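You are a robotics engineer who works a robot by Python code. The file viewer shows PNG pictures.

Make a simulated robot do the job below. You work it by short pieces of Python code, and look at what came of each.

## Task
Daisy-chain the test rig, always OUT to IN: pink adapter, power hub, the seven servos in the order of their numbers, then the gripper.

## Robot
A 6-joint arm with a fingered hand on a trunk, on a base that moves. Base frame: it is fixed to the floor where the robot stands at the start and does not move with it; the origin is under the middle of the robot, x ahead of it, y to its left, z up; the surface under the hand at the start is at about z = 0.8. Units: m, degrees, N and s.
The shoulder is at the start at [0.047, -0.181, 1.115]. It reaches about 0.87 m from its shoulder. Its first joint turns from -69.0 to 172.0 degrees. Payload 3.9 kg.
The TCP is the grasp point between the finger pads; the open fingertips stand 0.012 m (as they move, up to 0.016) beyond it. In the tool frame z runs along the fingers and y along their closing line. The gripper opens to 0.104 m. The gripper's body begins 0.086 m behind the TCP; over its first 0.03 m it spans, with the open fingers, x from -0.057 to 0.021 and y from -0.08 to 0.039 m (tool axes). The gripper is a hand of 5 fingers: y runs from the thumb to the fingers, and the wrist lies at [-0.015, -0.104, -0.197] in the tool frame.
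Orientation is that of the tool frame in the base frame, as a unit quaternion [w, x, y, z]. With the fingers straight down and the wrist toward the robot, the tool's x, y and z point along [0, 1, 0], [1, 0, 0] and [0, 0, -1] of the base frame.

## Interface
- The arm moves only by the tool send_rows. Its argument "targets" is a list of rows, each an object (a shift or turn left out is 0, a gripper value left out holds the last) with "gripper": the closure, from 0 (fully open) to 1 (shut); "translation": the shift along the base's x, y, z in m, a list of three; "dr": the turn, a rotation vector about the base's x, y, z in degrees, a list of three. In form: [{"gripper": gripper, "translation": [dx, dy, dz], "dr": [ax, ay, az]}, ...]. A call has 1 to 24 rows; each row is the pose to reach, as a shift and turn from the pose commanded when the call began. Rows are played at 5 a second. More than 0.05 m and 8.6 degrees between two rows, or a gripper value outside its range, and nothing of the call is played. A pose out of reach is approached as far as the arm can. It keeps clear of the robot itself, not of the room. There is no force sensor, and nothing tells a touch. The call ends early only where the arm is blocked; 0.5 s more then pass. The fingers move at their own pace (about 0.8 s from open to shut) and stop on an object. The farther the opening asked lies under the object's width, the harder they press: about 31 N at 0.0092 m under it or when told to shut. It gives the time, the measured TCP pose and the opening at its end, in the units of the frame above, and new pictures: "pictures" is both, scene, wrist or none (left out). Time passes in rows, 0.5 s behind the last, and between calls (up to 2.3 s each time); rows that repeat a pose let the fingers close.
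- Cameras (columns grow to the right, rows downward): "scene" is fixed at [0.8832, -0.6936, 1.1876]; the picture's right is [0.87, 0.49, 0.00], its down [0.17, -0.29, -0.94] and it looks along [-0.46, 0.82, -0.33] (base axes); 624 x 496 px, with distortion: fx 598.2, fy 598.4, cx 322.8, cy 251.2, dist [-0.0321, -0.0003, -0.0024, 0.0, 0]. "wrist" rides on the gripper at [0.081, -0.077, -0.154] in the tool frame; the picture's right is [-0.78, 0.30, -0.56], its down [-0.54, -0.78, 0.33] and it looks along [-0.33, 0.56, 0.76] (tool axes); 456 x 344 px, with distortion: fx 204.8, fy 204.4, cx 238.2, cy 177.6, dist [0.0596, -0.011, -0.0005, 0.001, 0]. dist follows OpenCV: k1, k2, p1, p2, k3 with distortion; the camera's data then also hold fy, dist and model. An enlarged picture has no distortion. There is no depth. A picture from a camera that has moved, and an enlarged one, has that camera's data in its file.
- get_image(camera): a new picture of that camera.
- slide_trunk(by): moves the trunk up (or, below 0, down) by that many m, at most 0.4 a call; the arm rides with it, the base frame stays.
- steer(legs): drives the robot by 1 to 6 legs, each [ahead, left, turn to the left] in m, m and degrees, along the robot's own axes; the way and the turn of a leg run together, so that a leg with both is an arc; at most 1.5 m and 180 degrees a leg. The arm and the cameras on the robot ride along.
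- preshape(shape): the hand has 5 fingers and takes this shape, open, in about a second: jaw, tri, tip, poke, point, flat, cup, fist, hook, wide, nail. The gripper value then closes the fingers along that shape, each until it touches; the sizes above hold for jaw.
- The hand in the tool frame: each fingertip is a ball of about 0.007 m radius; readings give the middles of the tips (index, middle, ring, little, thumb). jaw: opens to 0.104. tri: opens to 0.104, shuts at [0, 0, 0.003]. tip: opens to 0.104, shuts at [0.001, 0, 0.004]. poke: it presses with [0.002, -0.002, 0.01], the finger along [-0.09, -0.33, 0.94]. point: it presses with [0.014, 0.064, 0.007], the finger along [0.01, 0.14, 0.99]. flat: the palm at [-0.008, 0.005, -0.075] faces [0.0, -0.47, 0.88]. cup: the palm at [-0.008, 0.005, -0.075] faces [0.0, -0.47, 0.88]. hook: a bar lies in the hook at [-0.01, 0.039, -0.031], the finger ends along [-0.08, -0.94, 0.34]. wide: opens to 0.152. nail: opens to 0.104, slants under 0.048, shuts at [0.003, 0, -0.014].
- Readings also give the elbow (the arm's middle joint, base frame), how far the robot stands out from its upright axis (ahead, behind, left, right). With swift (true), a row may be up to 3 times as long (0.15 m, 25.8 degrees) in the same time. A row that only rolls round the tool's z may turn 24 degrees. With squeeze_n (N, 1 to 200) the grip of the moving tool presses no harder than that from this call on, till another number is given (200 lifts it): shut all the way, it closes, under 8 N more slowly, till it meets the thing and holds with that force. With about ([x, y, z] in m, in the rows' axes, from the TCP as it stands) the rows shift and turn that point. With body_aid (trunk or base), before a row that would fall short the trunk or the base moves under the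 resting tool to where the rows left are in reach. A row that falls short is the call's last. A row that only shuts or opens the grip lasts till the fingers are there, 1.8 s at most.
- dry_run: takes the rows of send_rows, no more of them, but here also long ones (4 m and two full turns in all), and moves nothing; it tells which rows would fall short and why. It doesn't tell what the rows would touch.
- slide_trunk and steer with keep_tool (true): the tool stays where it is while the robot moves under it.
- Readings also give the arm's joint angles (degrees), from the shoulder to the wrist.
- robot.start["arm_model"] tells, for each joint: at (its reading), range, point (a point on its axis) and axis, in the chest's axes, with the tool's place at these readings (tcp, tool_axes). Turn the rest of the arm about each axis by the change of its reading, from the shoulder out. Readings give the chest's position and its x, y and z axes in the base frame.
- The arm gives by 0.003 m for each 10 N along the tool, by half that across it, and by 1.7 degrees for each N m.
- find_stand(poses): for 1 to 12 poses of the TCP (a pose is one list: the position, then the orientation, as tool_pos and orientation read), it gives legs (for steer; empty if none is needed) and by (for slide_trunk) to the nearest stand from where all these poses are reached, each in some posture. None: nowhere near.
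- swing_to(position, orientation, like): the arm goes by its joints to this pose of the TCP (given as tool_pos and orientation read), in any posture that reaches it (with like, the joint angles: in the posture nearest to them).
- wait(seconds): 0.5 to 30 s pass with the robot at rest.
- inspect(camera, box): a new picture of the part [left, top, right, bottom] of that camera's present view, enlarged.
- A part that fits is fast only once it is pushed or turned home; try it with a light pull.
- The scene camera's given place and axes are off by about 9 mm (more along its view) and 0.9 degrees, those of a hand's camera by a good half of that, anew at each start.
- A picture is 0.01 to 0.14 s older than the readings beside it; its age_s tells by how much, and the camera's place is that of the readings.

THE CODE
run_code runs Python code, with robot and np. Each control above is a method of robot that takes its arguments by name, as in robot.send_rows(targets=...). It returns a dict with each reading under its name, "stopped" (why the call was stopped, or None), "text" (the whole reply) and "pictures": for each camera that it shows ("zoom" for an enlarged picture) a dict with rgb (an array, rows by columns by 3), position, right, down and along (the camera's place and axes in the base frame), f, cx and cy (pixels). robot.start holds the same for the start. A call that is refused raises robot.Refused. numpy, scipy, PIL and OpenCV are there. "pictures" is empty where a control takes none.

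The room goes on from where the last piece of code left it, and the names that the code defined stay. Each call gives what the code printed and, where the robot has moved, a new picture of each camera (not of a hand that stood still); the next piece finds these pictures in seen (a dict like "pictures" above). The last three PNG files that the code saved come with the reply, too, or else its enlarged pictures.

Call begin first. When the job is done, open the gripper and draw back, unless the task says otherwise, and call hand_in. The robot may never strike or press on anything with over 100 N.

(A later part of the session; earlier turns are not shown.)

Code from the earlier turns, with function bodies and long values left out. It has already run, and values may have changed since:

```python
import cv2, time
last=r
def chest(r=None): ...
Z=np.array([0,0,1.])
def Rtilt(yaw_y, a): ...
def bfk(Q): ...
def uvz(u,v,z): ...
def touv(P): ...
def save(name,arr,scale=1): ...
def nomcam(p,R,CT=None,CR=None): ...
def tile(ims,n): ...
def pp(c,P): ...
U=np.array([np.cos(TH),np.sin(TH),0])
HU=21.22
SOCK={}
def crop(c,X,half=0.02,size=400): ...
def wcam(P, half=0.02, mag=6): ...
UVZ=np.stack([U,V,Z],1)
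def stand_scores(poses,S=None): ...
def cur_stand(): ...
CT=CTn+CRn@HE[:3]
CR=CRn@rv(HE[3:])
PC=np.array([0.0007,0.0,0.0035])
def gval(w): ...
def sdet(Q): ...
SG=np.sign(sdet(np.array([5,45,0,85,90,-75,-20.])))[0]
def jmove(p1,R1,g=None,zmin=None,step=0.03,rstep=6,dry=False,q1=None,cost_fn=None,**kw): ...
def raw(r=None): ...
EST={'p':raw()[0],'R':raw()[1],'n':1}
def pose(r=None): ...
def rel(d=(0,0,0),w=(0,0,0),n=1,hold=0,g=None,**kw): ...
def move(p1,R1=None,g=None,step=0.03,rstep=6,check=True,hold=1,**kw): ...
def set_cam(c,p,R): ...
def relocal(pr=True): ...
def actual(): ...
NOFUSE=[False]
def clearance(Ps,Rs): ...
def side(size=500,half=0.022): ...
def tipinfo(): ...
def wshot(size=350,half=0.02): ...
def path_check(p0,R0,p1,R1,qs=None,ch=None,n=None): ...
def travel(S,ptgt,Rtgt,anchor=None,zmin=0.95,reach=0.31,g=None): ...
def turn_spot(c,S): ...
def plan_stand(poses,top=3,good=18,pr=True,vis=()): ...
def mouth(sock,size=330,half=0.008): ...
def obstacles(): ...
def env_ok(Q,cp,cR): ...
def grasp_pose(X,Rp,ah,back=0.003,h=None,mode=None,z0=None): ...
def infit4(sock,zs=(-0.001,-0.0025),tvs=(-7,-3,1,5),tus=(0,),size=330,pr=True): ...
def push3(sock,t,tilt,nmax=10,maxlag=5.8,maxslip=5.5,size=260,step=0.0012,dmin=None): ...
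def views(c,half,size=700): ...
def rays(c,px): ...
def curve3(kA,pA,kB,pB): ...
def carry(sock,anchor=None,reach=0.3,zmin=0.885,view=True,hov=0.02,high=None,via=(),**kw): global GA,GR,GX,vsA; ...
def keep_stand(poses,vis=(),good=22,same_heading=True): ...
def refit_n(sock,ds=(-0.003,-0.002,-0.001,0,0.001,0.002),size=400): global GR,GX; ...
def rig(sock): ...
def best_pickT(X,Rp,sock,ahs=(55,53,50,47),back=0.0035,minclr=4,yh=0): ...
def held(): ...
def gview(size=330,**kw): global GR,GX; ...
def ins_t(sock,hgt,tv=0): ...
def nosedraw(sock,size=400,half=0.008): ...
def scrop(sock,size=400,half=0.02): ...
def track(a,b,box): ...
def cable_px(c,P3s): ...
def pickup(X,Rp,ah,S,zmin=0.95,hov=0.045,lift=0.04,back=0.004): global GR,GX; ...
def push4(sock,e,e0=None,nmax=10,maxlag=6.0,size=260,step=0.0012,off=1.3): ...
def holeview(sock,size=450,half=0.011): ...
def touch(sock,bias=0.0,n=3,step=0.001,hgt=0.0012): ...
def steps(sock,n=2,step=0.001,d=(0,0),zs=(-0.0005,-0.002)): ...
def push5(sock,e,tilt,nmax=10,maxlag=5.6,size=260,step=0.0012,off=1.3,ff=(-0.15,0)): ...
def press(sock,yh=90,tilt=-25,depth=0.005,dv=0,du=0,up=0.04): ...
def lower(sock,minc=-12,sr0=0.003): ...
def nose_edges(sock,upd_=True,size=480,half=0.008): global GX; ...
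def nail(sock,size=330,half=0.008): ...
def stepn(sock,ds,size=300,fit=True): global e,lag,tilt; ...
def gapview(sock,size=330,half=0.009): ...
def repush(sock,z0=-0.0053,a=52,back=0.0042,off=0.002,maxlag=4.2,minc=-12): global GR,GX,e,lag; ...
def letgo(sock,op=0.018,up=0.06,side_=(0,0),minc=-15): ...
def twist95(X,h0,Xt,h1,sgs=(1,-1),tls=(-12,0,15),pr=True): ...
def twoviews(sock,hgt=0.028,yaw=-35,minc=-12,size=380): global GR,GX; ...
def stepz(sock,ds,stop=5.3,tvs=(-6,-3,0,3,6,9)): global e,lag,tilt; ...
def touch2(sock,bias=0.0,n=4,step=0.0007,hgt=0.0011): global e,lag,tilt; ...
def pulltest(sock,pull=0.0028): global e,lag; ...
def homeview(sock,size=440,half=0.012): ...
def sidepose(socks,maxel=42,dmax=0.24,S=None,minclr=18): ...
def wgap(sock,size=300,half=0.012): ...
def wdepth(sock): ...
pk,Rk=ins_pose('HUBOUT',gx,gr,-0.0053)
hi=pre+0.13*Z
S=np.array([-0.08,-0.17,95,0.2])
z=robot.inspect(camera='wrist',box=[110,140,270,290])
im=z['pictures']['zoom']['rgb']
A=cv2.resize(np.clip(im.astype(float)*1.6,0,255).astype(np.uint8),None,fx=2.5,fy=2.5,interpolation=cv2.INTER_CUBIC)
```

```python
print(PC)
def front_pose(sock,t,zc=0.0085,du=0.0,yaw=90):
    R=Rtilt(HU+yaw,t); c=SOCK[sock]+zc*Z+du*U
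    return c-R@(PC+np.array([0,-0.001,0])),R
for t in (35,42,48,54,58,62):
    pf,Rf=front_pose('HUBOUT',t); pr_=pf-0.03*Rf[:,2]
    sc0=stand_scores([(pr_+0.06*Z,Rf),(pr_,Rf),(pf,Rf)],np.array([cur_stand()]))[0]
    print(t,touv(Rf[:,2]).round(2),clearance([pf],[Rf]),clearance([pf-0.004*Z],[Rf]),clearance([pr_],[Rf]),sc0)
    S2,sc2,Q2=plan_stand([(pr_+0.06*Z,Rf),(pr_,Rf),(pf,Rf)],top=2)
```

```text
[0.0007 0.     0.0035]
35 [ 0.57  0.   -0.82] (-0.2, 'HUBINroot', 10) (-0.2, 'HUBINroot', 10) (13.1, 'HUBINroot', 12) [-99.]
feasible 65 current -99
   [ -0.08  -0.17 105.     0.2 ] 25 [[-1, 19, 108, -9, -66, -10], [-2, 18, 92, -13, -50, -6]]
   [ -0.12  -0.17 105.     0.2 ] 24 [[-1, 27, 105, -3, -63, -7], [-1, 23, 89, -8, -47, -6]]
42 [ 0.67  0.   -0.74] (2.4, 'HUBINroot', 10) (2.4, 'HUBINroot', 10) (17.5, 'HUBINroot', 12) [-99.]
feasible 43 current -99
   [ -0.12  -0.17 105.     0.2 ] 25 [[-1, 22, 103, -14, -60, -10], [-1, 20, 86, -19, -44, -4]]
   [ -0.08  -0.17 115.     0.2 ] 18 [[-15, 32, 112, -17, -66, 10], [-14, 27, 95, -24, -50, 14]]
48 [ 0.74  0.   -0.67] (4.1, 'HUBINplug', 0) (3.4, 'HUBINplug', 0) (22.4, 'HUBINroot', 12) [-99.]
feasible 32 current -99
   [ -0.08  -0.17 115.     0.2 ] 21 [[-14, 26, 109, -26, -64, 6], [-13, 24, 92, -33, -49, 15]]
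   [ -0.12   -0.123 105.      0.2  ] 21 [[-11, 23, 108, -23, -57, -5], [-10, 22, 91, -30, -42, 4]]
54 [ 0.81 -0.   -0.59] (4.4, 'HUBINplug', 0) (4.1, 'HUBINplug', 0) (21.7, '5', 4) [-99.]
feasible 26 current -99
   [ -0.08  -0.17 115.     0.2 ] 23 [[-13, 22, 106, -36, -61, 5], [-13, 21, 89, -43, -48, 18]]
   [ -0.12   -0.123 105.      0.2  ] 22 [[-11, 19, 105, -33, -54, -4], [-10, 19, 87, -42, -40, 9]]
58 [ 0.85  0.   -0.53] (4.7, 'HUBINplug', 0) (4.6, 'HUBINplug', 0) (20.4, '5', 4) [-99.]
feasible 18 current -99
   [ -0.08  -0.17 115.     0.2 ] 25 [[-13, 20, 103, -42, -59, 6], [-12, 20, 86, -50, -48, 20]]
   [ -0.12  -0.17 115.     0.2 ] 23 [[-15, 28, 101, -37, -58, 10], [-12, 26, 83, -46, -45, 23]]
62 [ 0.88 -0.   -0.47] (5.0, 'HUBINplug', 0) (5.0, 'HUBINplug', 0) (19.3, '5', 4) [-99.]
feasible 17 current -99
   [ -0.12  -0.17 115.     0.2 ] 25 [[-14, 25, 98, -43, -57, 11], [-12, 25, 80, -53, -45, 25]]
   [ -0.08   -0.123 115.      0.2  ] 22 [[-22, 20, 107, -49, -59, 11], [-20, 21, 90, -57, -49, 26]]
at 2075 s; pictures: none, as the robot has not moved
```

```python
pf,Rf=front_pose('HUBOUT',50); pr_=pf-0.04*Rf[:,2]; hi=pr_+0.125*Z
print(touv(pf),touv(pr_),touv(hi))
print([clearance([hi+(pr_-hi)*s],[Rf]) for s in np.linspace(0,1,6)])
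print([clearance([pr_+(pf-pr_)*s],[Rf]) for s in np.linspace(0,1,6)])
S,sc,Qs=plan_stand([(hi,Rf),(pr_,Rf),(pf,Rf)],top=6)
print(S,sc,turn_spot(cur_stand(),S))
print({k:last[k] for k in last if 'stand' in k or 'out' in k})
```

```text
[0.3985 0.2244 0.841 ] [0.3679 0.2244 0.8667] [0.3679 0.2244 0.9917]
[(75.6, 'lwall', 1), (69.1, '5INroot', 4), (52.6, '5INroot', 4), (42.1, 'HUBINroot', 0), (35.3, 'HUBINroot', 0), (30.1, '5', 4)]
[(30.1, '5', 4), (24.5, '5', 4), (20.0, '5', 4), (15.4, 'HUBINroot', 12), (11.0, 'HUBINplug', 0), (4.2, 'HUBINplug', 0)]
feasible 22 current -99
   [ -0.08   -0.218 115.      0.2  ] 22 [[-1, 24, 111, -24, -74, -6], [-4, 21, 83, -37, -48, 12]]
   [ -0.16   -0.218 105.      0.2  ] 24 [[10, 21, 99, -18, -64, -18], [10, 19, 68, -32, -35, 0]]
   [ -0.12   -0.218 115.      0.2  ] 20 [[-4, 33, 109, -17, -71, 0], [-4, 26, 80, -33, -44, 13]]
   [ -0.12   -0.265 115.      0.2  ] 27 [[7, 27, 99, -19, -69, -7], [6, 23, 69, -34, -42, 10]]
   [ -0.16   -0.218 105.      0.1  ] 23 [[19, 27, 111, -10, -81, -23], [9, 25, 91, -18, -54, -12]]
   [ -0.12   -0.123 105.      0.2  ] 16 [[-9, 25, 119, -20, -69, -10], [-10, 21, 90, -34, -41, 6]]
[ -0.08    -0.2175 115.       0.2   ] 22.47446946862264 [-0.0808 -0.1746]
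{"joints allow a turn about the tool's z of": [90.0, -50.0], 'stands out': [0.578, 0.318, 0.295, 0.533]}
at 2075 s; pictures: none, as the robot has not moved
```

```python
S=np.array([-0.16,-0.2175,105,0.2])
travel(np.r_[S[:2],cur_stand()[2],0.2],hi,Rf,zmin=0.995)
travel(S,hi,Rf,zmin=0.995)
print(touv(pose()[0]))
print(jmove(hi,Rf,zmin=0.98,dry=True))
save('a',wshot(100))
```

```text
ride [0.42 0.22 1.01] -> [0.34 0.17 1.01]
stand [-0.159 -0.218 94.6    0.2  ]
ride [0.37 0.14 1.01] -> [0.3  0.22 1.01]
stand [ -0.162  -0.216 105.      0.2  ]
[0.3004 0.2329 1.0153]
q1 [  9.  23. 100. -17. -64. -17.] viol 0.00 z 0.992..1.015 u 0.30..0.37 v 0.22..0.23 det 0.62
[[0.3004 0.2329 1.0153]
 [0.3115 0.2324 1.0095]
 [0.3222 0.2316 1.0046]
 [0.3322 0.2305 1.0006]
 [0.3415 0.2293 0.9975]
 [0.3498 0.2281 0.9952]
 [0.3571 0.2268 0.9935]
 [0.3631 0.2255 0.9924]
 [0.3679 0.2244 0.9917]]
at 2082 s; pictures: scene, wrist, a.png
```

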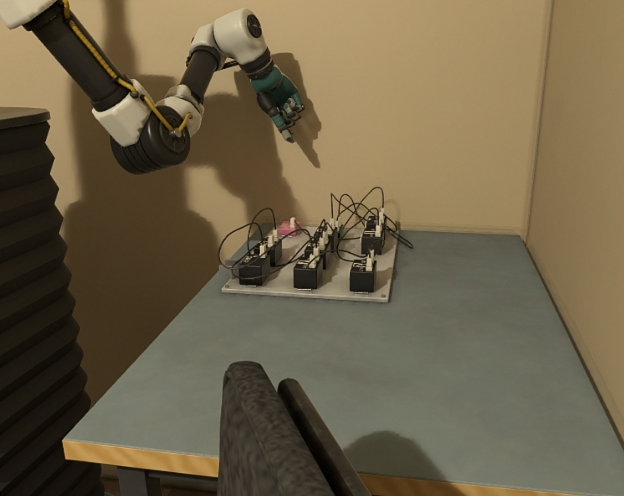

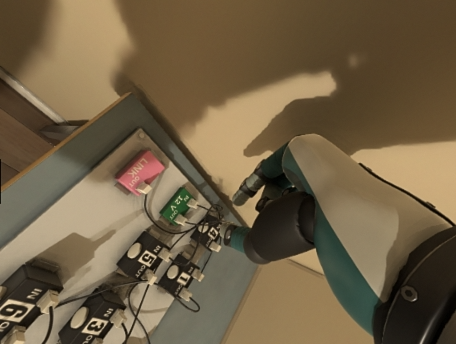

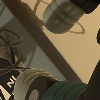

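```python
relocal(); jmove(hi,Rf,zmin=0.98); relocal()
move(pr_+0.05*Z,Rf,g=gval(0.020),step=0.015); relocal()
move(pr_,Rf,step=0.01); relocal()
print(touv(pose()[0]),tipinfo())
wdepth('HUBOUT'); wdepth('HUBIN')
ims=[x for x in (wgap('HUBOUT',450),wgap('HUBIN',450),wgap('LINKOUT',450)) if x is not None]
save('a',np.hstack(ims+[side(450,0.05)]))
```

```text
reloc [-0.8  0.  -0.6] 15 0.11
reloc [0.1 0.3 0. ] 12 0.06
reloc [-0.5  0.8 -0.3] 13 0.06
reloc [-0.4 -0.4  0.1] 11 0.07
[0.3676 0.2234 0.867 ] idx [0.4, 17.1, 3.8] th [0.4, -18.0, 3.2] d 35.1 w 20.5
HUBOUT [ 0.14 -0.01 -5.47] [ 0.4 -0.1] [(0.64, 100)]
HUBIN [-0.34 -0.28 -5.9 ] [-2.  -0.9] [(0.64, 100)]
at 2087 s; pictures: scene, wrist, a.png
```

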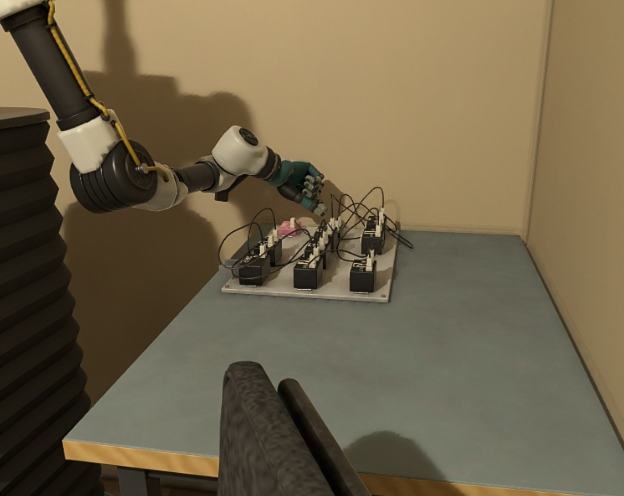

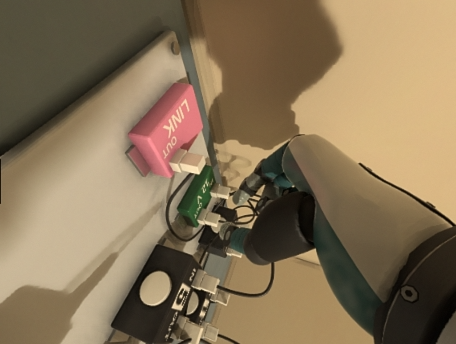

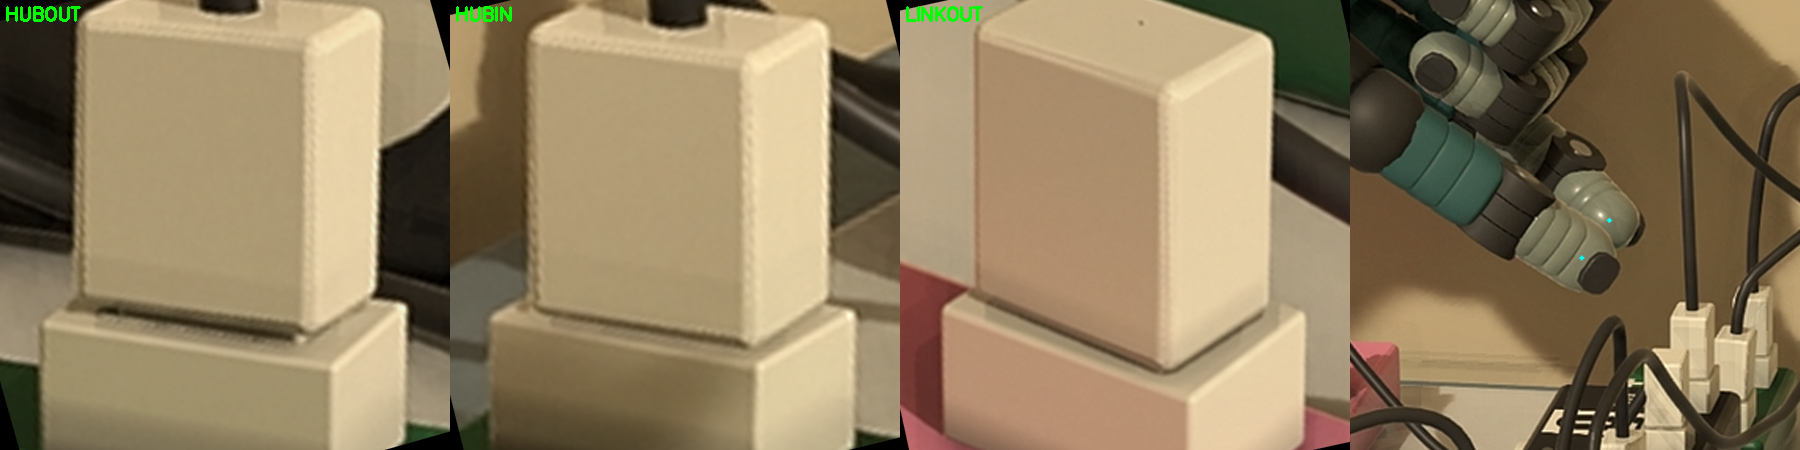

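```python
pf,Rf=front_pose('HUBOUT',50,zc=0.0085,du=0.0006)
move(pf-0.015*Rf[:,2],Rf,step=0.008); relocal()
move(pf-0.005*Rf[:,2],Rf,step=0.004); relocal()
move(pf,Rf,step=0.003); relocal(); move(pf,Rf,step=0.003); relocal()
print(touv(pose()[0]),touv(pf),tipinfo())
p,R=pose(); print([touv(p+R@np.array(last['fingertips'])[k]-SOCK['HUBOUT']).round(4) for k in (0,4)])
def upshot(size=600,half=0.025,sock='HUBOUT'):
    p,R=pose(); c=SOCK[sock]+0.006*Z; w=set_cam(wcam([c],half+0.006),p,R); k=crop(w,c,half,size); im=np.clip(k['rgb'].astype(float)*230/np.percentile(k['rgb'],98),0,255).astype(np.uint8).copy()
    q=pp(k,np.array([c,c+0.01*Z])); ang=np.degrees(np.arctan2(q[1,0]-q[0,0],q[0,1]-q[1,1])); return cv2.warpAffine(im,cv2.getRotationMatrix2D((size/2,size/2),ang,1.15),(size,size))
save('a',np.hstack([upshot(),side(600,0.03)]))
```

```text
reloc [0.2 0.7 0.1] 8 0.08
reloc [0.6 0.3 1.2] 4 0.1
reloc [-0.1  0.6  0.2] 5 0.05
reloc [-0.1 -1.1 -0.5] 6 0.11
[0.3992 0.2239 0.8407] [0.3991 0.2244 0.841 ] idx [0.4, 17.1, 3.8] th [0.4, -18.0, 3.2] d 35.1 w 20.5
[array([0.001 , 0.0176, 0.0082]), array([ 0.0007, -0.0175,  0.0086])]
at 2090 s; pictures: scene, wrist, a.png
```

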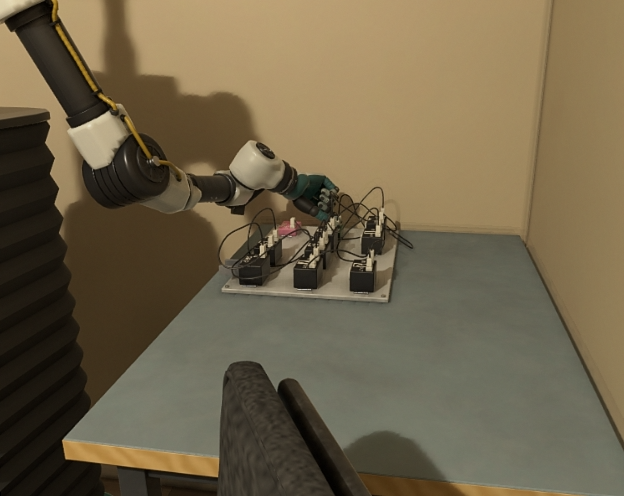

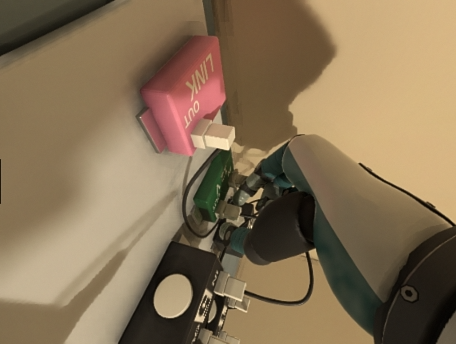

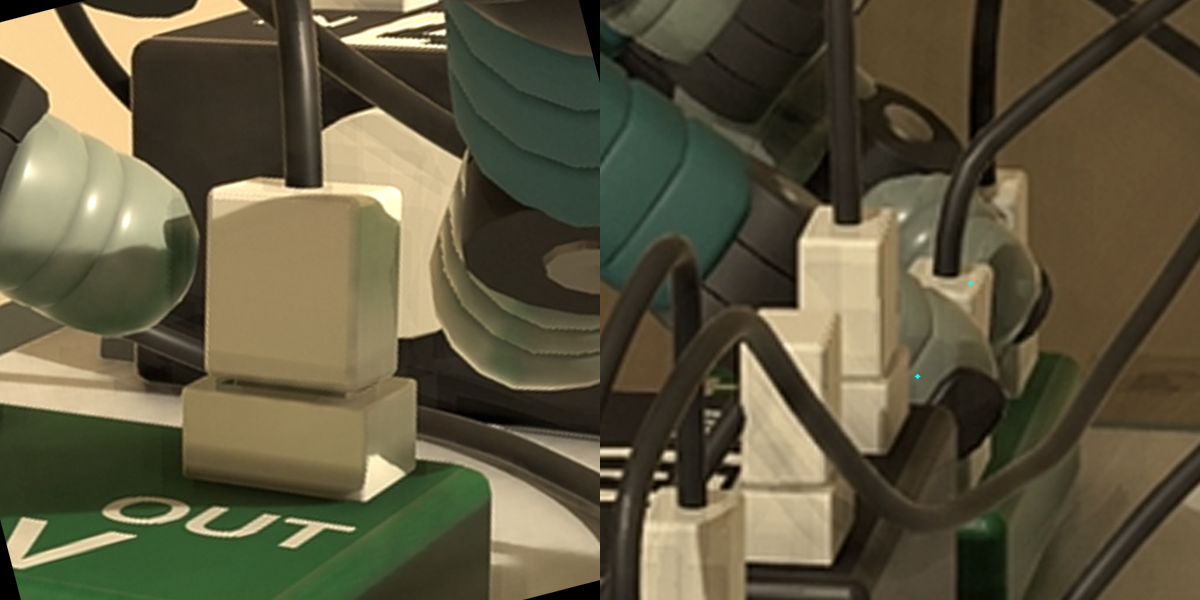

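```python
NOFUSE[0]=True
i0=upshot(450,0.016)
rel(g=1.0,squeeze_n=7); rel(hold=3); print(tipinfo())
def lagf():
    p,R=actual(); l=touv(p-pose()[0])*1000; print('lag',l.round(1),'z',round(p[2],4),tipinfo()); return l
lag=lagf(); ims=[i0,upshot(450,0.016)]
for k in range(3):
    rel(uvz(-0.0002,0,-0.0011),n=2,hold=1); lag=lagf()
    if k>0: ims.append(upshot(450,0.016))
save('a',np.hstack(ims))
```

```text
idx [1.1, 10.9, 4.4] th [-0.1, -11.1, 2.9] d 22.1 w 7.7
lag [0.3 0.3 0.1] z 0.8408 idx [1.1, 10.9, 4.4] th [-0.1, -11.1, 2.9] d 22.1 w 7.7
lag [0.  0.5 0.8] z 0.8404 idx [1.1, 10.9, 4.4] th [-0.1, -11.1, 2.9] d 22.1 w 7.7
lag [-0.   0.6  1.4] z 0.8398 idx [1.1, 10.9, 4.4] th [-1.5, -11.0, 3.0] d 22.1 w 7.7
lag [-0.4  0.3  1.6] z 0.839 idx [1.1, 10.9, 4.4] th [-1.5, -11.0, 3.0] d 22.1 w 7.6
at 2095 s; pictures: scene, wrist, a.png
```

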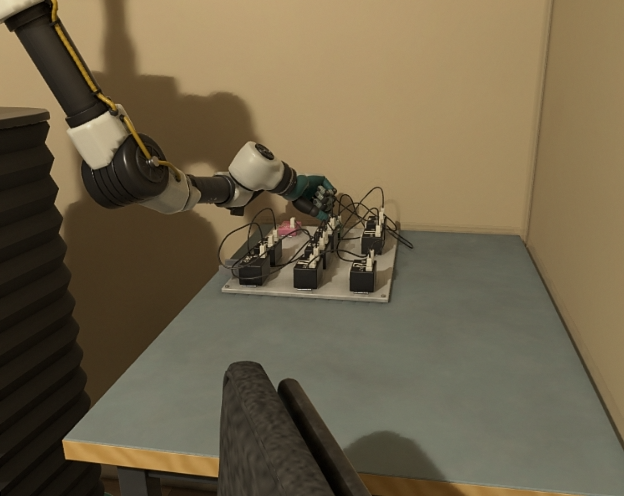

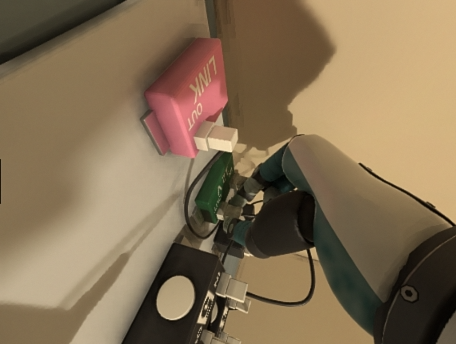

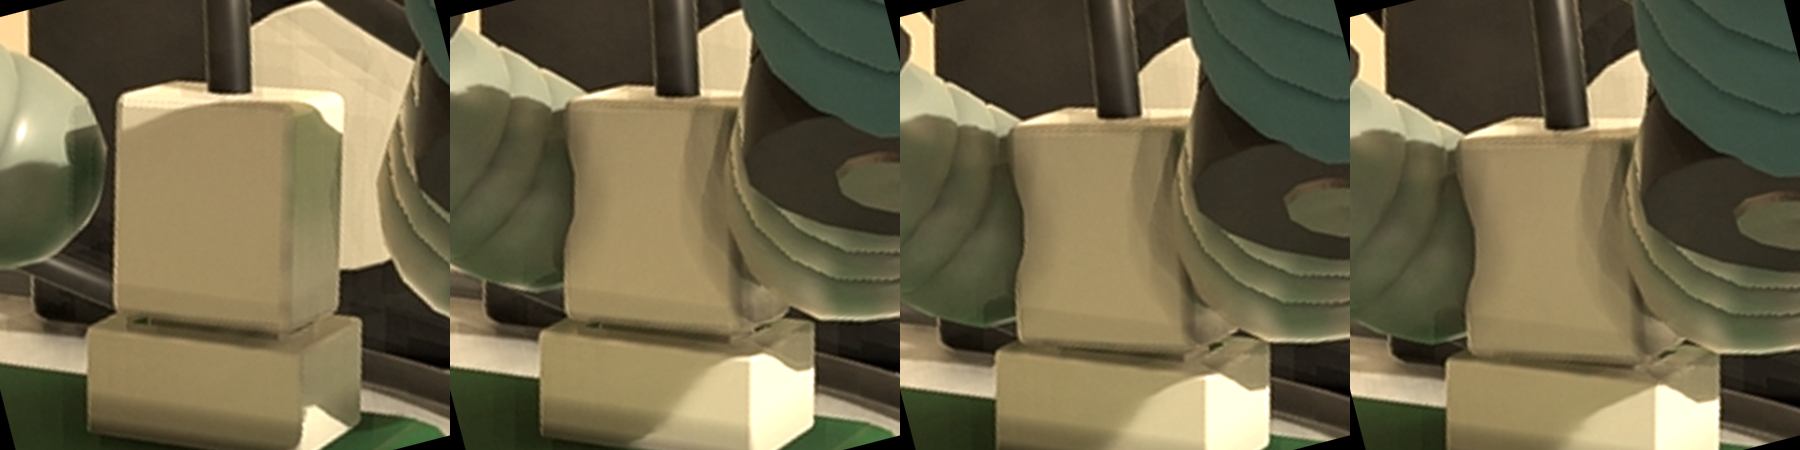

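```python
def upshot(size=600,half=0.025,sock='HUBOUT'):
    p,R=actual(); c=SOCK[sock]+0.004*Z; w=set_cam(wcam([c],half+0.008),p,R); k=crop(w,c,half,size); im=np.clip(k['rgb'].astype(float)*230/np.percentile(k['rgb'],98),0,255).astype(np.uint8).copy()
    q=pp(k,np.array([c,c+0.01*Z])); ang=np.degrees(np.arctan2(q[1,0]-q[0,0],q[0,1]-q[1,1])); return cv2.warpAffine(im,cv2.getRotationMatrix2D((size/2,size/2),ang,1.15),(size,size))
ims=[upshot(450,0.016)]
for k in range(3):
    rel(uvz(-0.0001,0,-0.0011),n=2,hold=1); lag=lagf(); ims.append(upshot(450,0.016))
    if lag[2]>4.2: break
save('a',np.hstack(ims))
```

```text
lag [-0.4  0.1  2. ] z 0.8383 idx [1.1, 10.9, 4.4] th [-1.5, -11.0, 3.0] d 22.1 w 7.7
lag [ 0.5 -0.2  2.9] z 0.8381 idx [1.1, 10.9, 4.4] th [-1.5, -11.0, 3.0] d 22.1 w 7.7
lag [ 0.6 -0.2  3.7] z 0.8378 idx [1.1, 10.9, 4.4] th [-1.5, -11.0, 3.0] d 22.1 w 7.7
at 2097 s; pictures: scene, wrist, a.png
```

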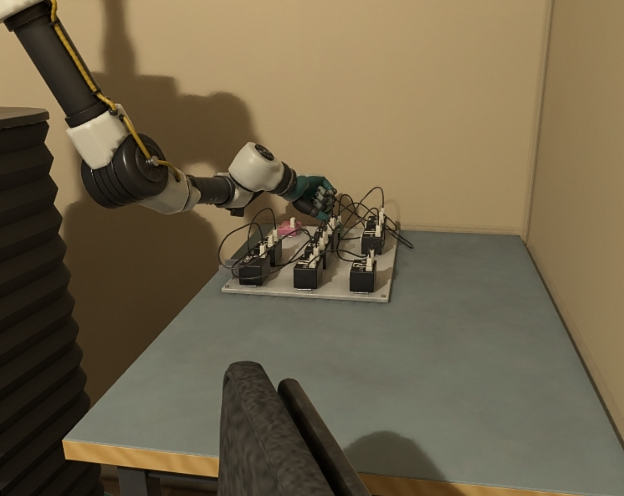

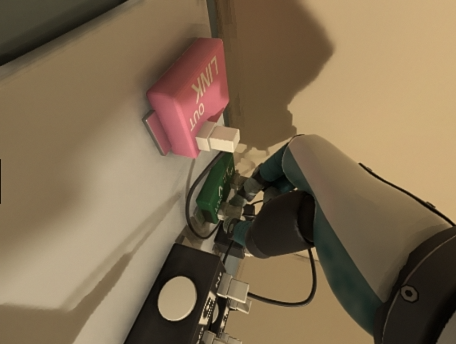

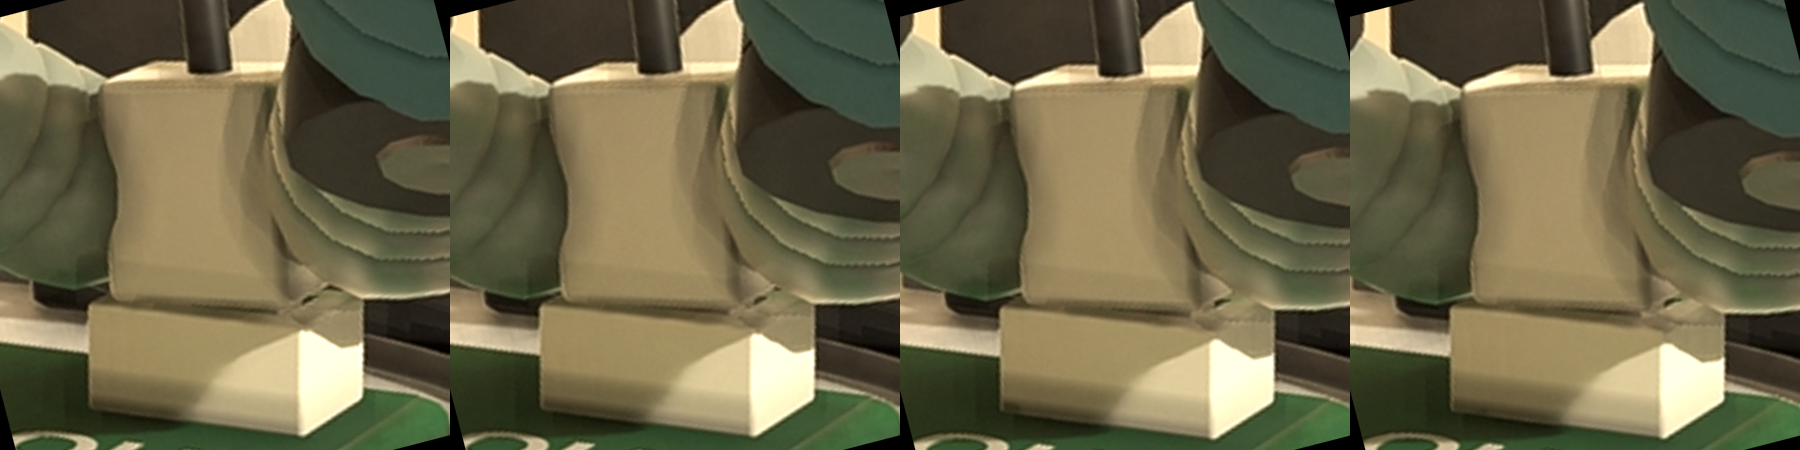

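```python
ims=[]
rel(uvz(0.0007,0,0.0037),n=3,hold=1); lag=lagf(); ims.append(upshot(450,0.016))
for k in range(4):
    rel(uvz(0.0001,0,0.0011),n=2,hold=1); lag=lagf()
    if k>0: ims.append(upshot(450,0.016))
    if lag[2]<-1.8: break
save('a',np.hstack(ims))
```

```text
lag [-0.2  0.3  1.6] z 0.8393 idx [1.1, 10.9, 4.4] th [-0.3, -11.6, 3.5] d 22.6 w 7.4
lag [-0.4  0.   1.4] z 0.8402 idx [1.1, 10.9, 4.4] th [0.2, -11.7, 2.5] d 22.7 w 6.8
lag [-0.4 -0.1  0.3] z 0.8403 idx [1.1, 10.9, 4.4] th [0.2, -11.7, 2.5] d 22.7 w 6.7
lag [-0.2  0.1 -0.5] z 0.8406 idx [1.1, 10.9, 4.4] th [0.2, -11.7, 2.5] d 22.7 w 6.2
lag [-0.2 -0.2 -1.6] z 0.8406 idx [1.1, 10.9, 4.4] th [-0.4, -11.4, 2.4] d 22.4 w 5.7
at 2101 s; pictures: scene, wrist, a.png
```

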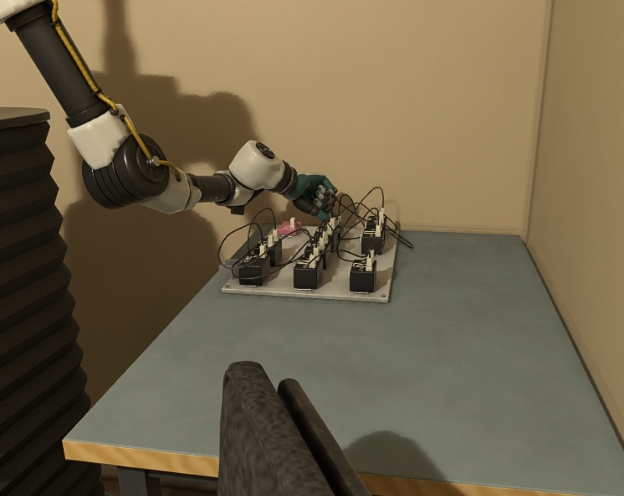

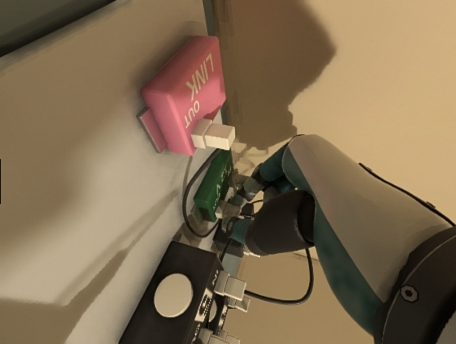

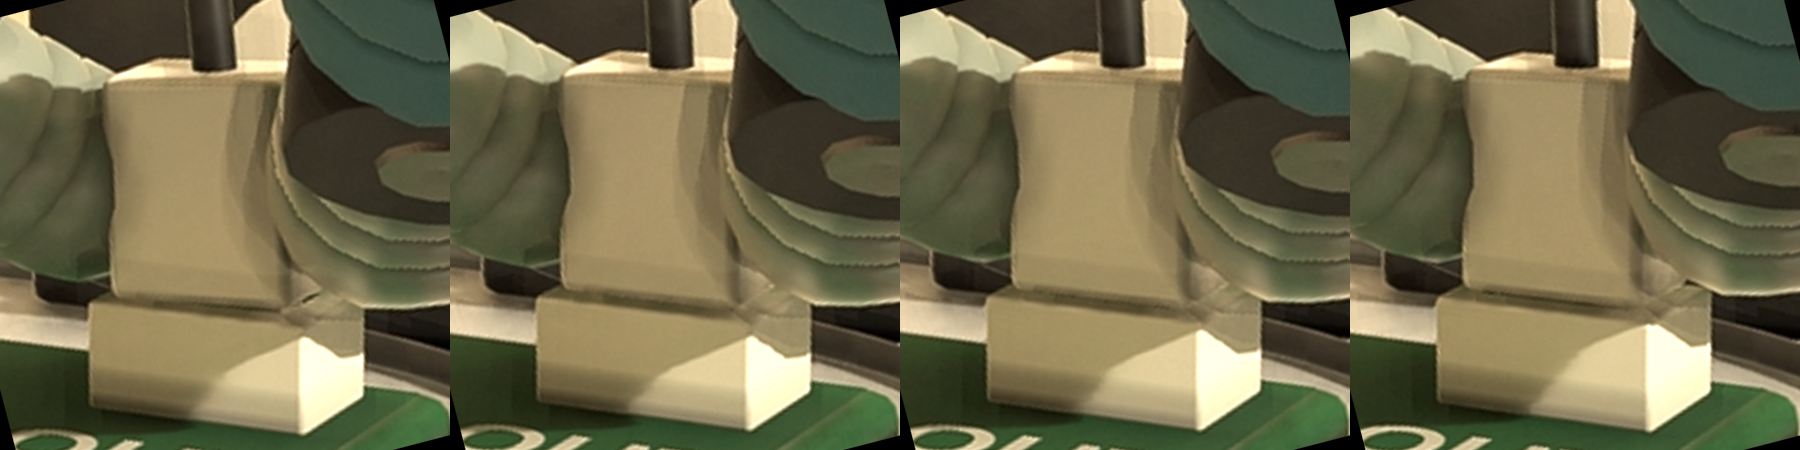

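```python
ims=[]
rel(uvz(0,0,-0.0035),n=3,hold=1); lag=lagf()
rel(uvz(0,0,-0.0012),n=2,hold=1); lag=lagf(); ims.append(upshot(450,0.016))
rel(uvz(lag[0]*0.8/1000,lag[1]*0.8/1000,max(0,lag[2]-0.3)/1000),n=3,hold=1); lag=lagf(); ims.append(upshot(450,0.016))
rel(g=gval(0.019),hold=1); NOFUSE[0]=False; EST.update(p=raw()[0],R=raw()[1],n=1); relocal(); print(tipinfo())
ims.append(upshot(450,0.016))
p,R=pose(); move(p-0.012*R[:,2]+0.001*Z,R,step=0.004); move(pr_,Rf,step=0.008); relocal()
wdepth('HUBOUT'); wdepth('HUBIN')
ims.append(wgap('HUBOUT',450))
save('a',np.hstack(ims))
```

```text
lag [-0.6 -0.   1. ] z 0.8397 idx [1.1, 10.9, 4.4] th [-1.1, -11.0, 3.0] d 22.1 w 5.6
lag [-0.6  0.3  1.7] z 0.8392 idx [1.1, 10.9, 4.4] th [-1.1, -11.0, 3.0] d 22.1 w 5.6
lag [-0.4  0.1  0.7] z 0.8396 idx [1.1, 10.9, 4.4] th [-1.1, -11.0, 3.0] d 22.1 w 5.4
reloc [-0.1 -0.   0.7] 5 0.05
idx [-0.3, 17.3, 3.8] th [-0.5, -18.0, 2.8] d 35.3 w 16.8
reloc [0.4 0.6 0.1] 11 0.07
HUBOUT [ 0.1  -0.07 -6.01] [ 0.8 -1.3] [(0.66, 99)]
HUBIN [-0.16 -0.25 -5.89] [-1.1 -0.7] [(0.63, 99)]
at 2107 s; pictures: scene, wrist, a.png
```

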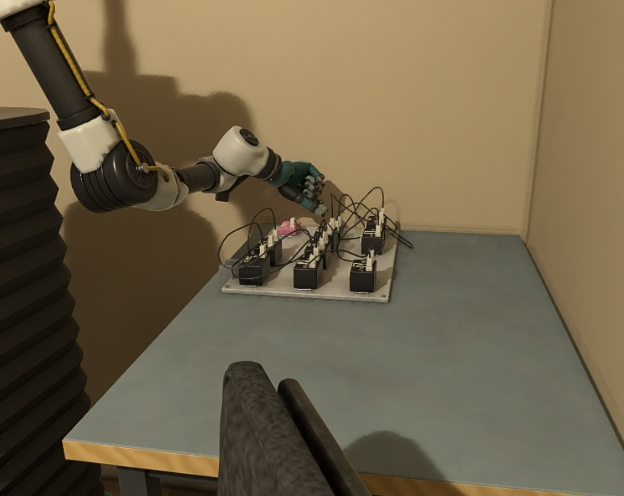

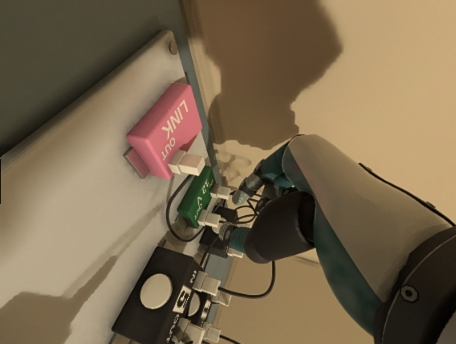

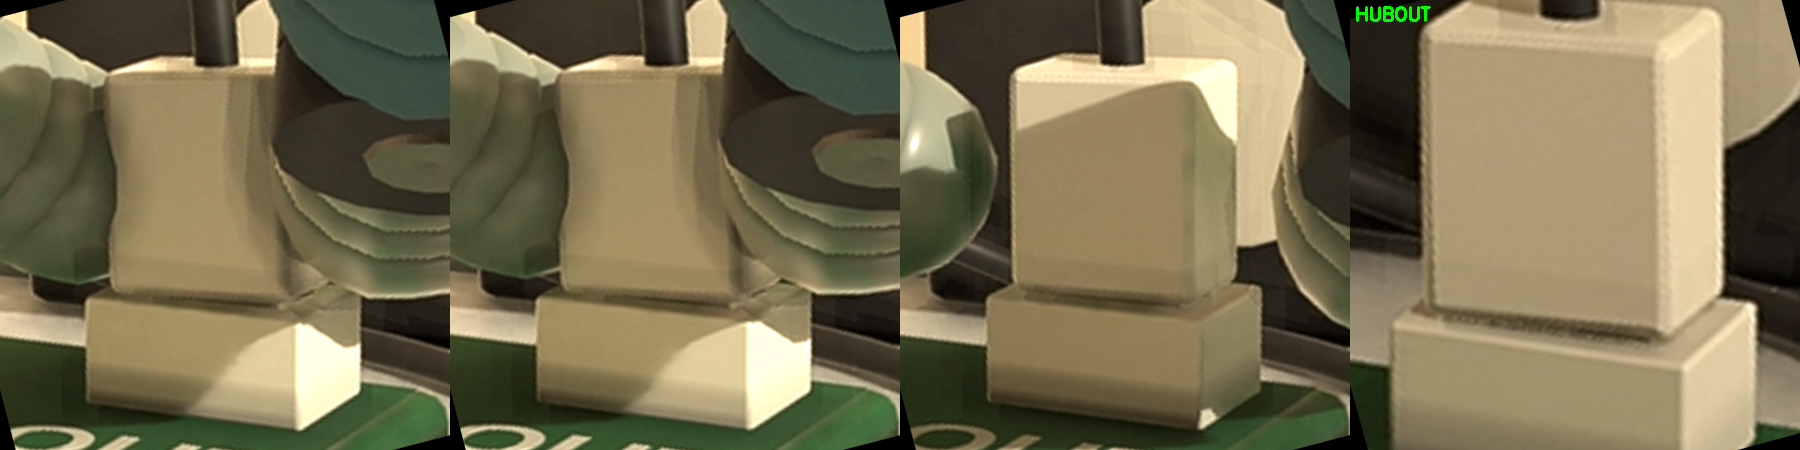

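```python
def gapsheet(socks,size=400,fit=True,name='a',n=4):
    ims=[]
    p,R=pose(); cam=nomcam(p,R,CT,CR)
    for s in socks:
        im=wgap(s,size=size)
        if im is None: continue
        d=SOCK[s]-cam['position']; el=np.degrees(np.arcsin(-d[2]/np.linalg.norm(d)))
        cv2.putText(im,'el %.0f d %.0f'%(el,np.linalg.norm(d)*1000),(5,42),0,0.55,(0,255,0),1); ims.append(im)
        if fit: wdepth(s)
    save(name,tile(ims,min(n,len(ims))))
gapsheet(['LINKOUT','HUBIN','HUBOUT','5IN','5OUT','1IN','1OUT','4IN','4OUT'])
```

```text
LINKOUT [-0.13  0.16 -5.97] [-0.3 -0.1] [(0.62, 97)]
HUBIN [-0.16 -0.26 -5.88] [-1.  -0.7] [(0.63, 100)]
HUBOUT [ 0.17 -0.06 -6.03] [ 1.  -1.3] [(0.66, 99)]
5IN [ 0.6  -0.35 -6.18] [2.5 0.1] [(0.63, 97)]
1IN [ 0.41 -0.21 -5.99] [1.8 0.5] [(0.64, 96)]
4OUT [ 0.1  0.2 -6.1] [ 0.9 -0.6] [(0.51, 97)]
at 2107 s; pictures: a.png
```

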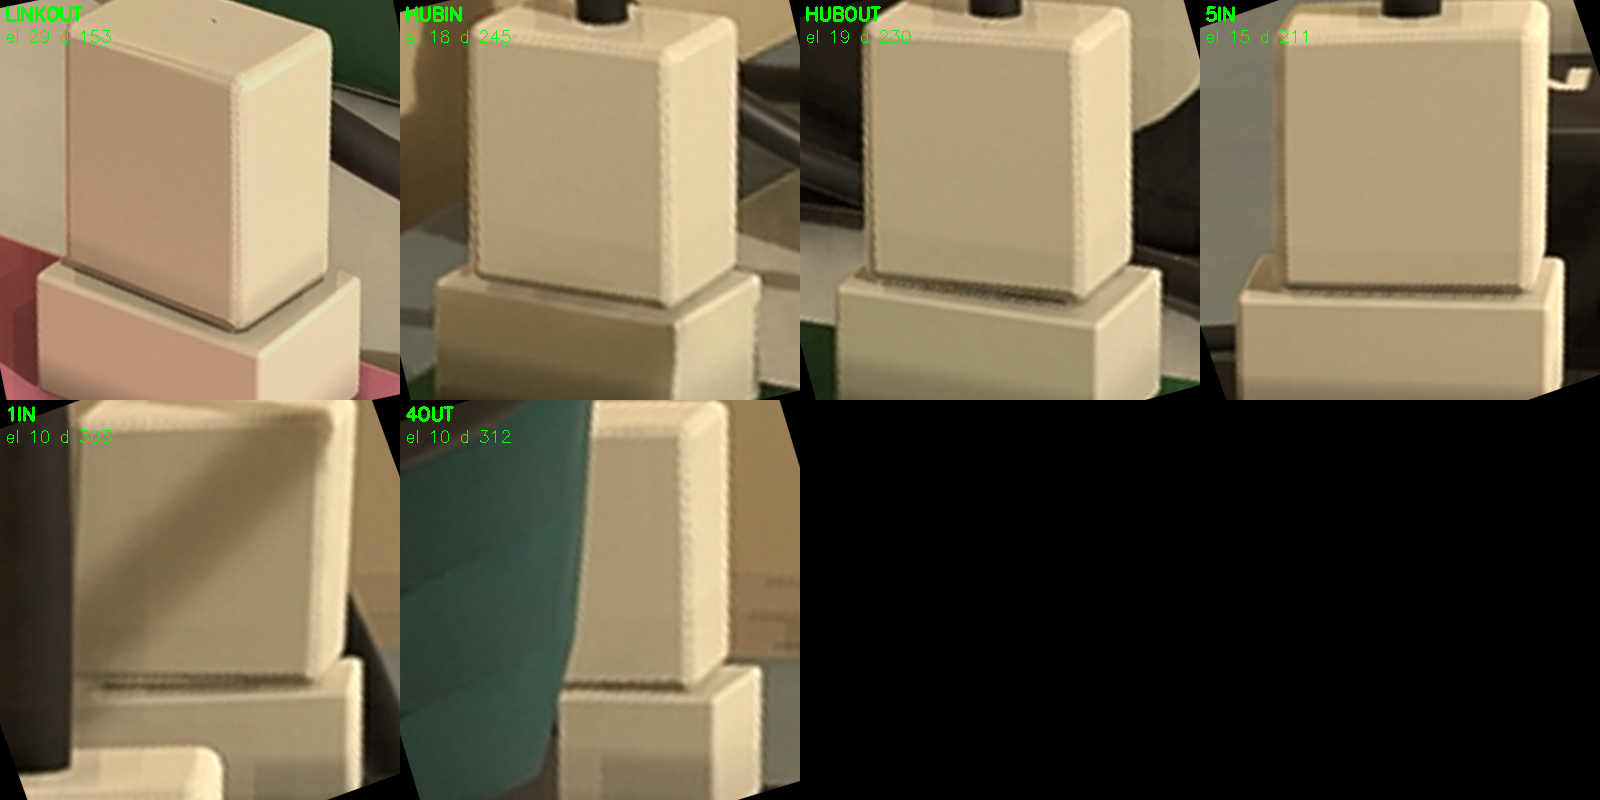

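```python
move(hi,Rf,step=0.015); relocal()
p0,R0=pose(); res=[]
for t in (70,78,85,92):
  for yaw in (80,90,100,110,120):
    R=Rtilt(HU+yaw,t)
    for u in (0.30,0.34):
      for v in (0.16,0.08,0.0,-0.06):
        P=uvz(u,v,0.985); ok=path_check(p0,R0,P,R,n=12)
        if ok[0]:
            q=ok[2]; cp_,cR_=chest(); _,_,pts,_=bfk(q[None]); T=(pts[0]@cR_.T+cp_)@UVZ
            res.append((t,yaw,u,v,round(ok[3]),round(float(SG*sdet(q)[0]),2),touv(nomcam(P,R,CT,CR)['position']).round(3).tolist(),round(T[2:,2].min(),3),round(q[1]),round(float(T[2,0]),2)))
for r in res:
    if r[4]>8 and r[0]>=78: print(r)
save('a',wshot(100))
```

```text
reloc [-0.3 -0.4 -0. ] 12 0.07
(78, 80, 0.3, 0.16, 27, 0.73, [0.119, 0.112, 0.94], np.float64(0.968), 4, 0.05)
(78, 80, 0.3, 0.08, 30, 0.55, [0.119, 0.032, 0.94], np.float64(0.973), 7, 0.06)
(78, 80, 0.3, 0.0, 26, 0.41, [0.119, -0.048, 0.94], np.float64(0.995), 12, 0.08)
(78, 80, 0.3, -0.06, 21, 0.35, [0.119, -0.108, 0.94], np.float64(1.027), 18, 0.1)
(78, 80, 0.34, 0.16, 34, 0.72, [0.159, 0.112, 0.94], np.float64(0.972), 11, 0.09)
(78, 80, 0.34, 0.08, 37, 0.55, [0.159, 0.032, 0.94], np.float64(0.98), 16, 0.11)
(78, 80, 0.34, 0.0, 28, 0.41, [0.159, -0.048, 0.94], np.float64(1.009), 23, 0.14)
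(78, 80, 0.34, -0.06, 20, 0.33, [0.159, -0.108, 0.94], np.float64(1.032), 31, 0.17)
(78, 90, 0.3, 0.16, 31, 0.56, [0.131, 0.081, 0.94], np.float64(0.97), 8, 0.06)
(78, 90, 0.3, 0.08, 32, 0.42, [0.131, 0.001, 0.94], np.float64(0.983), 13, 0.08)
(78, 90, 0.3, 0.0, 24, 0.33, [0.131, -0.079, 0.94], np.float64(1.018), 20, 0.12)
(78, 90, 0.3, -0.06, 13, 0.29, [0.131, -0.139, 0.94], np.float64(1.032), 28, 0.15)
(78, 90, 0.34, 0.16, 38, 0.55, [0.171, 0.081, 0.94], np.float64(0.976), 15, 0.11)
(78, 90, 0.34, 0.08, 34, 0.41, [0.171, 0.001, 0.94], np.float64(0.995), 22, 0.14)
(78, 90, 0.34, 0.0, 25, 0.31, [0.171, -0.079, 0.94], np.float64(1.032), 33, 0.18)
(78, 90, 0.34, -0.06, 10, 0.26, [0.171, -0.139, 0.94], np.float64(1.032), 42, 0.22)
(78, 100, 0.3, 0.16, 36, 0.4, [0.147, 0.053, 0.94], np.float64(0.976), 13, 0.09)
(78, 100, 0.3, 0.08, 29, 0.31, [0.147, -0.027, 0.94], np.float64(1.001), 21, 0.13)
(78, 100, 0.3, 0.0, 19, 0.26, [0.147, -0.107, 0.94], np.float64(1.032), 32, 0.18)
(78, 100, 0.34, 0.16, 40, 0.4, [0.187, 0.053, 0.94], np.float64(0.986), 21, 0.14)
(78, 100, 0.34, 0.08, 32, 0.31, [0.187, -0.027, 0.94], np.float64(1.021), 32, 0.18)
(78, 100, 0.34, 0.0, 15, 0.24, [0.187, -0.107, 0.94], np.float64(1.032), 47, 0.24)
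(78, 110, 0.3, 0.16, 36, 0.27, [0.168, 0.028, 0.94], np.float64(0.989), 21, 0.13)
(78, 110, 0.3, 0.08, 28, 0.23, [0.168, -0.052, 0.94], np.float64(1.032), 33, 0.19)
(78, 110, 0.3, 0.0, 9, 0.21, [0.168, -0.132, 0.94], np.float64(1.032), 49, 0.25)
(78, 110, 0.34, 0.16, 38, 0.26, [0.208, 0.028, 0.94], np.float64(1.005), 30, 0.18)
(78, 110, 0.34, 0.08, 27, 0.22, [0.208, -0.052, 0.94], np.float64(1.032), 46, 0.24)
(78, 120, 0.3, 0.16, 35, 0.17, [0.193, 0.007, 0.94], np.float64(1.013), 32, 0.19)
(78, 120, 0.3, 0.08, 21, 0.19, [0.193, -0.073, 0.94], np.float64(1.032), 50, 0.26)
(78, 120, 0.34, 0.16, 37, 0.17, [0.233, 0.007, 0.94], np.float64(1.032), 42, 0.24)
(78, 120, 0.34, 0.08, 16, 0.16, [0.233, -0.073, 0.94], np.float64(1.032), 64, 0.31)
(85, 80, 0.3, 0.16, 28, 0.79, [0.126, 0.111, 0.919], np.float64(0.96), 5, 0.05)
(85, 80, 0.3, 0.08, 31, 0.62, [0.126, 0.031, 0.919], np.float64(0.965), 8, 0.06)
(85, 80, 0.3, 0.0, 31, 0.49, [0.126, -0.049, 0.919], np.float64(0.987), 12, 0.08)
(85, 80, 0.3, -0.06, 23, 0.43, [0.126, -0.109, 0.919], np.float64(1.013), 17, 0.1)
(85, 80, 0.34, 0.16, 34, 0.78, [0.166, 0.111, 0.919], np.float64(0.964), 11, 0.09)
(85, 80, 0.34, 0.08, 38, 0.62, [0.166, 0.031, 0.919], np.float64(0.972), 15, 0.1)
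(85, 80, 0.34, 0.0, 32, 0.49, [0.166, -0.049, 0.919], np.float64(0.999), 22, 0.13)
(85, 80, 0.34, -0.06, 22, 0.42, [0.166, -0.109, 0.919], np.float64(1.013), 28, 0.16)
(85, 90, 0.3, 0.16, 31, 0.62, [0.137, 0.081, 0.919], np.float64(0.962), 8, 0.07)
(85, 90, 0.3, 0.08, 36, 0.49, [0.137, 0.001, 0.919], np.float64(0.975), 13, 0.09)
(85, 90, 0.3, 0.0, 28, 0.41, [0.137, -0.079, 0.919], np.float64(1.009), 20, 0.11)
(85, 90, 0.3, -0.06, 15, 0.38, [0.137, -0.139, 0.919], np.float64(1.013), 25, 0.14)
(85, 90, 0.34, 0.16, 38, 0.61, [0.177, 0.081, 0.919], np.float64(0.968), 15, 0.11)
(85, 90, 0.34, 0.08, 37, 0.49, [0.177, 0.001, 0.919], np.float64(0.986), 22, 0.13)
(85, 90, 0.34, 0.0, 26, 0.4, [0.177, -0.079, 0.919], np.float64(1.013), 30, 0.17)
(85, 90, 0.34, -0.06, 13, 0.36, [0.177, -0.139, 0.919], np.float64(1.013), 37, 0.2)
(85, 100, 0.3, 0.16, 37, 0.46, [0.153, 0.054, 0.919], np.float64(0.969), 14, 0.1)
(85, 100, 0.3, 0.08, 33, 0.38, [0.153, -0.026, 0.919], np.float64(0.993), 21, 0.13)
(85, 100, 0.3, 0.0, 20, 0.35, [0.153, -0.106, 0.919], np.float64(1.013), 30, 0.17)
(85, 100, 0.34, 0.16, 42, 0.45, [0.193, 0.054, 0.919], np.float64(0.979), 22, 0.14)
(85, 100, 0.34, 0.08, 35, 0.38, [0.193, -0.026, 0.919], np.float64(1.01), 30, 0.18)
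(85, 100, 0.34, 0.0, 18, 0.33, [0.193, -0.106, 0.919], np.float64(1.013), 41, 0.22)
(85, 110, 0.3, 0.16, 39, 0.33, [0.174, 0.03, 0.919], np.float64(0.983), 22, 0.14)
(85, 110, 0.3, 0.08, 30, 0.31, [0.174, -0.05, 0.919], np.float64(1.013), 32, 0.18)
(85, 110, 0.3, 0.0, 12, 0.31, [0.174, -0.13, 0.919], np.float64(1.013), 43, 0.23)
(85, 110, 0.34, 0.16, 40, 0.33, [0.214, 0.03, 0.919], np.float64(0.999), 30, 0.18)
(85, 110, 0.34, 0.08, 29, 0.31, [0.214, -0.05, 0.919], np.float64(1.013), 42, 0.23)
(85, 110, 0.34, 0.0, 9, 0.27, [0.214, -0.13, 0.919], np.float64(1.013), 55, 0.28)
(85, 120, 0.3, 0.16, 37, 0.25, [0.198, 0.01, 0.919], np.float64(1.01), 33, 0.19)
(85, 120, 0.3, 0.08, 24, 0.27, [0.198, -0.07, 0.919], np.float64(1.013), 46, 0.24)
(85, 120, 0.34, 0.16, 39, 0.26, [0.238, 0.01, 0.919], np.float64(1.013), 42, 0.23)
(85, 120, 0.34, 0.08, 21, 0.26, [0.238, -0.07, 0.919], np.float64(1.013), 56, 0.28)
(92, 80, 0.3, 0.16, 29, 0.86, [0.135, 0.109, 0.9], np.float64(0.953), 6, 0.06)
(92, 80, 0.3, 0.08, 31, 0.71, [0.135, 0.029, 0.9], np.float64(0.959), 8, 0.06)
(92, 80, 0.3, 0.0, 34, 0.58, [0.135, -0.051, 0.9], np.float64(0.98), 13, 0.08)
(92, 80, 0.3, -0.06, 24, 0.52, [0.135, -0.111, 0.9], np.float64(0.993), 16, 0.1)
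(92, 80, 0.34, 0.16, 34, 0.85, [0.175, 0.109, 0.9], np.float64(0.957), 11, 0.09)
(92, 80, 0.34, 0.08, 38, 0.71, [0.175, 0.029, 0.9], np.float64(0.965), 16, 0.1)
(92, 80, 0.34, 0.0, 35, 0.58, [0.175, -0.051, 0.9], np.float64(0.99), 21, 0.13)
(92, 80, 0.34, -0.06, 23, 0.52, [0.175, -0.111, 0.9], np.float64(0.993), 26, 0.15)
(92, 90, 0.3, 0.16, 32, 0.69, [0.147, 0.081, 0.9], np.float64(0.955), 9, 0.08)
(92, 90, 0.3, 0.08, 37, 0.58, [0.147, 0.001, 0.9], np.float64(0.969), 14, 0.09)
(92, 90, 0.3, 0.0, 29, 0.5, [0.147, -0.079, 0.9], np.float64(0.993), 19, 0.11)
(92, 90, 0.3, -0.06, 17, 0.47, [0.147, -0.139, 0.9], np.float64(0.993), 24, 0.13)
(92, 90, 0.34, 0.16, 38, 0.68, [0.187, 0.081, 0.9], np.float64(0.962), 16, 0.11)
(92, 90, 0.34, 0.08, 40, 0.58, [0.187, 0.001, 0.9], np.float64(0.979), 21, 0.13)
(92, 90, 0.34, 0.0, 28, 0.49, [0.187, -0.079, 0.9], np.float64(0.993), 29, 0.16)
(92, 90, 0.34, -0.06, 16, 0.46, [0.187, -0.139, 0.9], np.float64(0.993), 34, 0.19)
(92, 100, 0.3, 0.16, 37, 0.54, [0.163, 0.056, 0.9], np.float64(0.963), 15, 0.1)
(92, 100, 0.3, 0.08, 36, 0.48, [0.163, -0.024, 0.9], np.float64(0.987), 21, 0.13)
(92, 100, 0.3, 0.0, 22, 0.44, [0.163, -0.104, 0.9], np.float64(0.993), 29, 0.16)
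(92, 100, 0.3, -0.06, 10, 0.44, [0.163, -0.164, 0.9], np.float64(0.993), 34, 0.18)
(92, 100, 0.34, 0.16, 42, 0.54, [0.203, 0.056, 0.9], np.float64(0.973), 22, 0.14)
(92, 100, 0.34, 0.08, 37, 0.47, [0.203, -0.024, 0.9], np.float64(0.993), 30, 0.17)
(92, 100, 0.34, 0.0, 20, 0.43, [0.203, -0.104, 0.9], np.float64(0.993), 38, 0.21)
(92, 110, 0.3, 0.16, 41, 0.43, [0.183, 0.034, 0.9], np.float64(0.979), 23, 0.15)
(92, 110, 0.3, 0.08, 31, 0.41, [0.183, -0.046, 0.9], np.float64(0.993), 31, 0.18)
(92, 110, 0.3, 0.0, 15, 0.41, [0.183, -0.126, 0.9], np.float64(0.993), 40, 0.21)
(92, 110, 0.34, 0.16, 42, 0.42, [0.223, 0.034, 0.9], np.float64(0.993), 31, 0.18)
(92, 110, 0.34, 0.08, 31, 0.41, [0.223, -0.046, 0.9], np.float64(0.993), 40, 0.22)
(92, 110, 0.34, 0.0, 13, 0.38, [0.223, -0.126, 0.9], np.float64(0.993), 49, 0.25)
(92, 120, 0.3, 0.16, 39, 0.36, [0.206, 0.015, 0.9], np.float64(0.993), 34, 0.2)
(92, 120, 0.3, 0.08, 26, 0.37, [0.206, -0.065, 0.9], np.float64(0.993), 43, 0.23)
(92, 120, 0.3, 0.0, 9, 0.37, [0.206, -0.145, 0.9], np.float64(0.993), 52, 0.26)
(92, 120, 0.34, 0.16, 41, 0.37, [0.246, 0.015, 0.9], np.float64(0.993), 41, 0.23)
(92, 120, 0.34, 0.08, 24, 0.37, [0.246, -0.065, 0.9], np.float64(0.993), 51, 0.27)
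at 2110 s; pictures: scene, wrist, a.png
```

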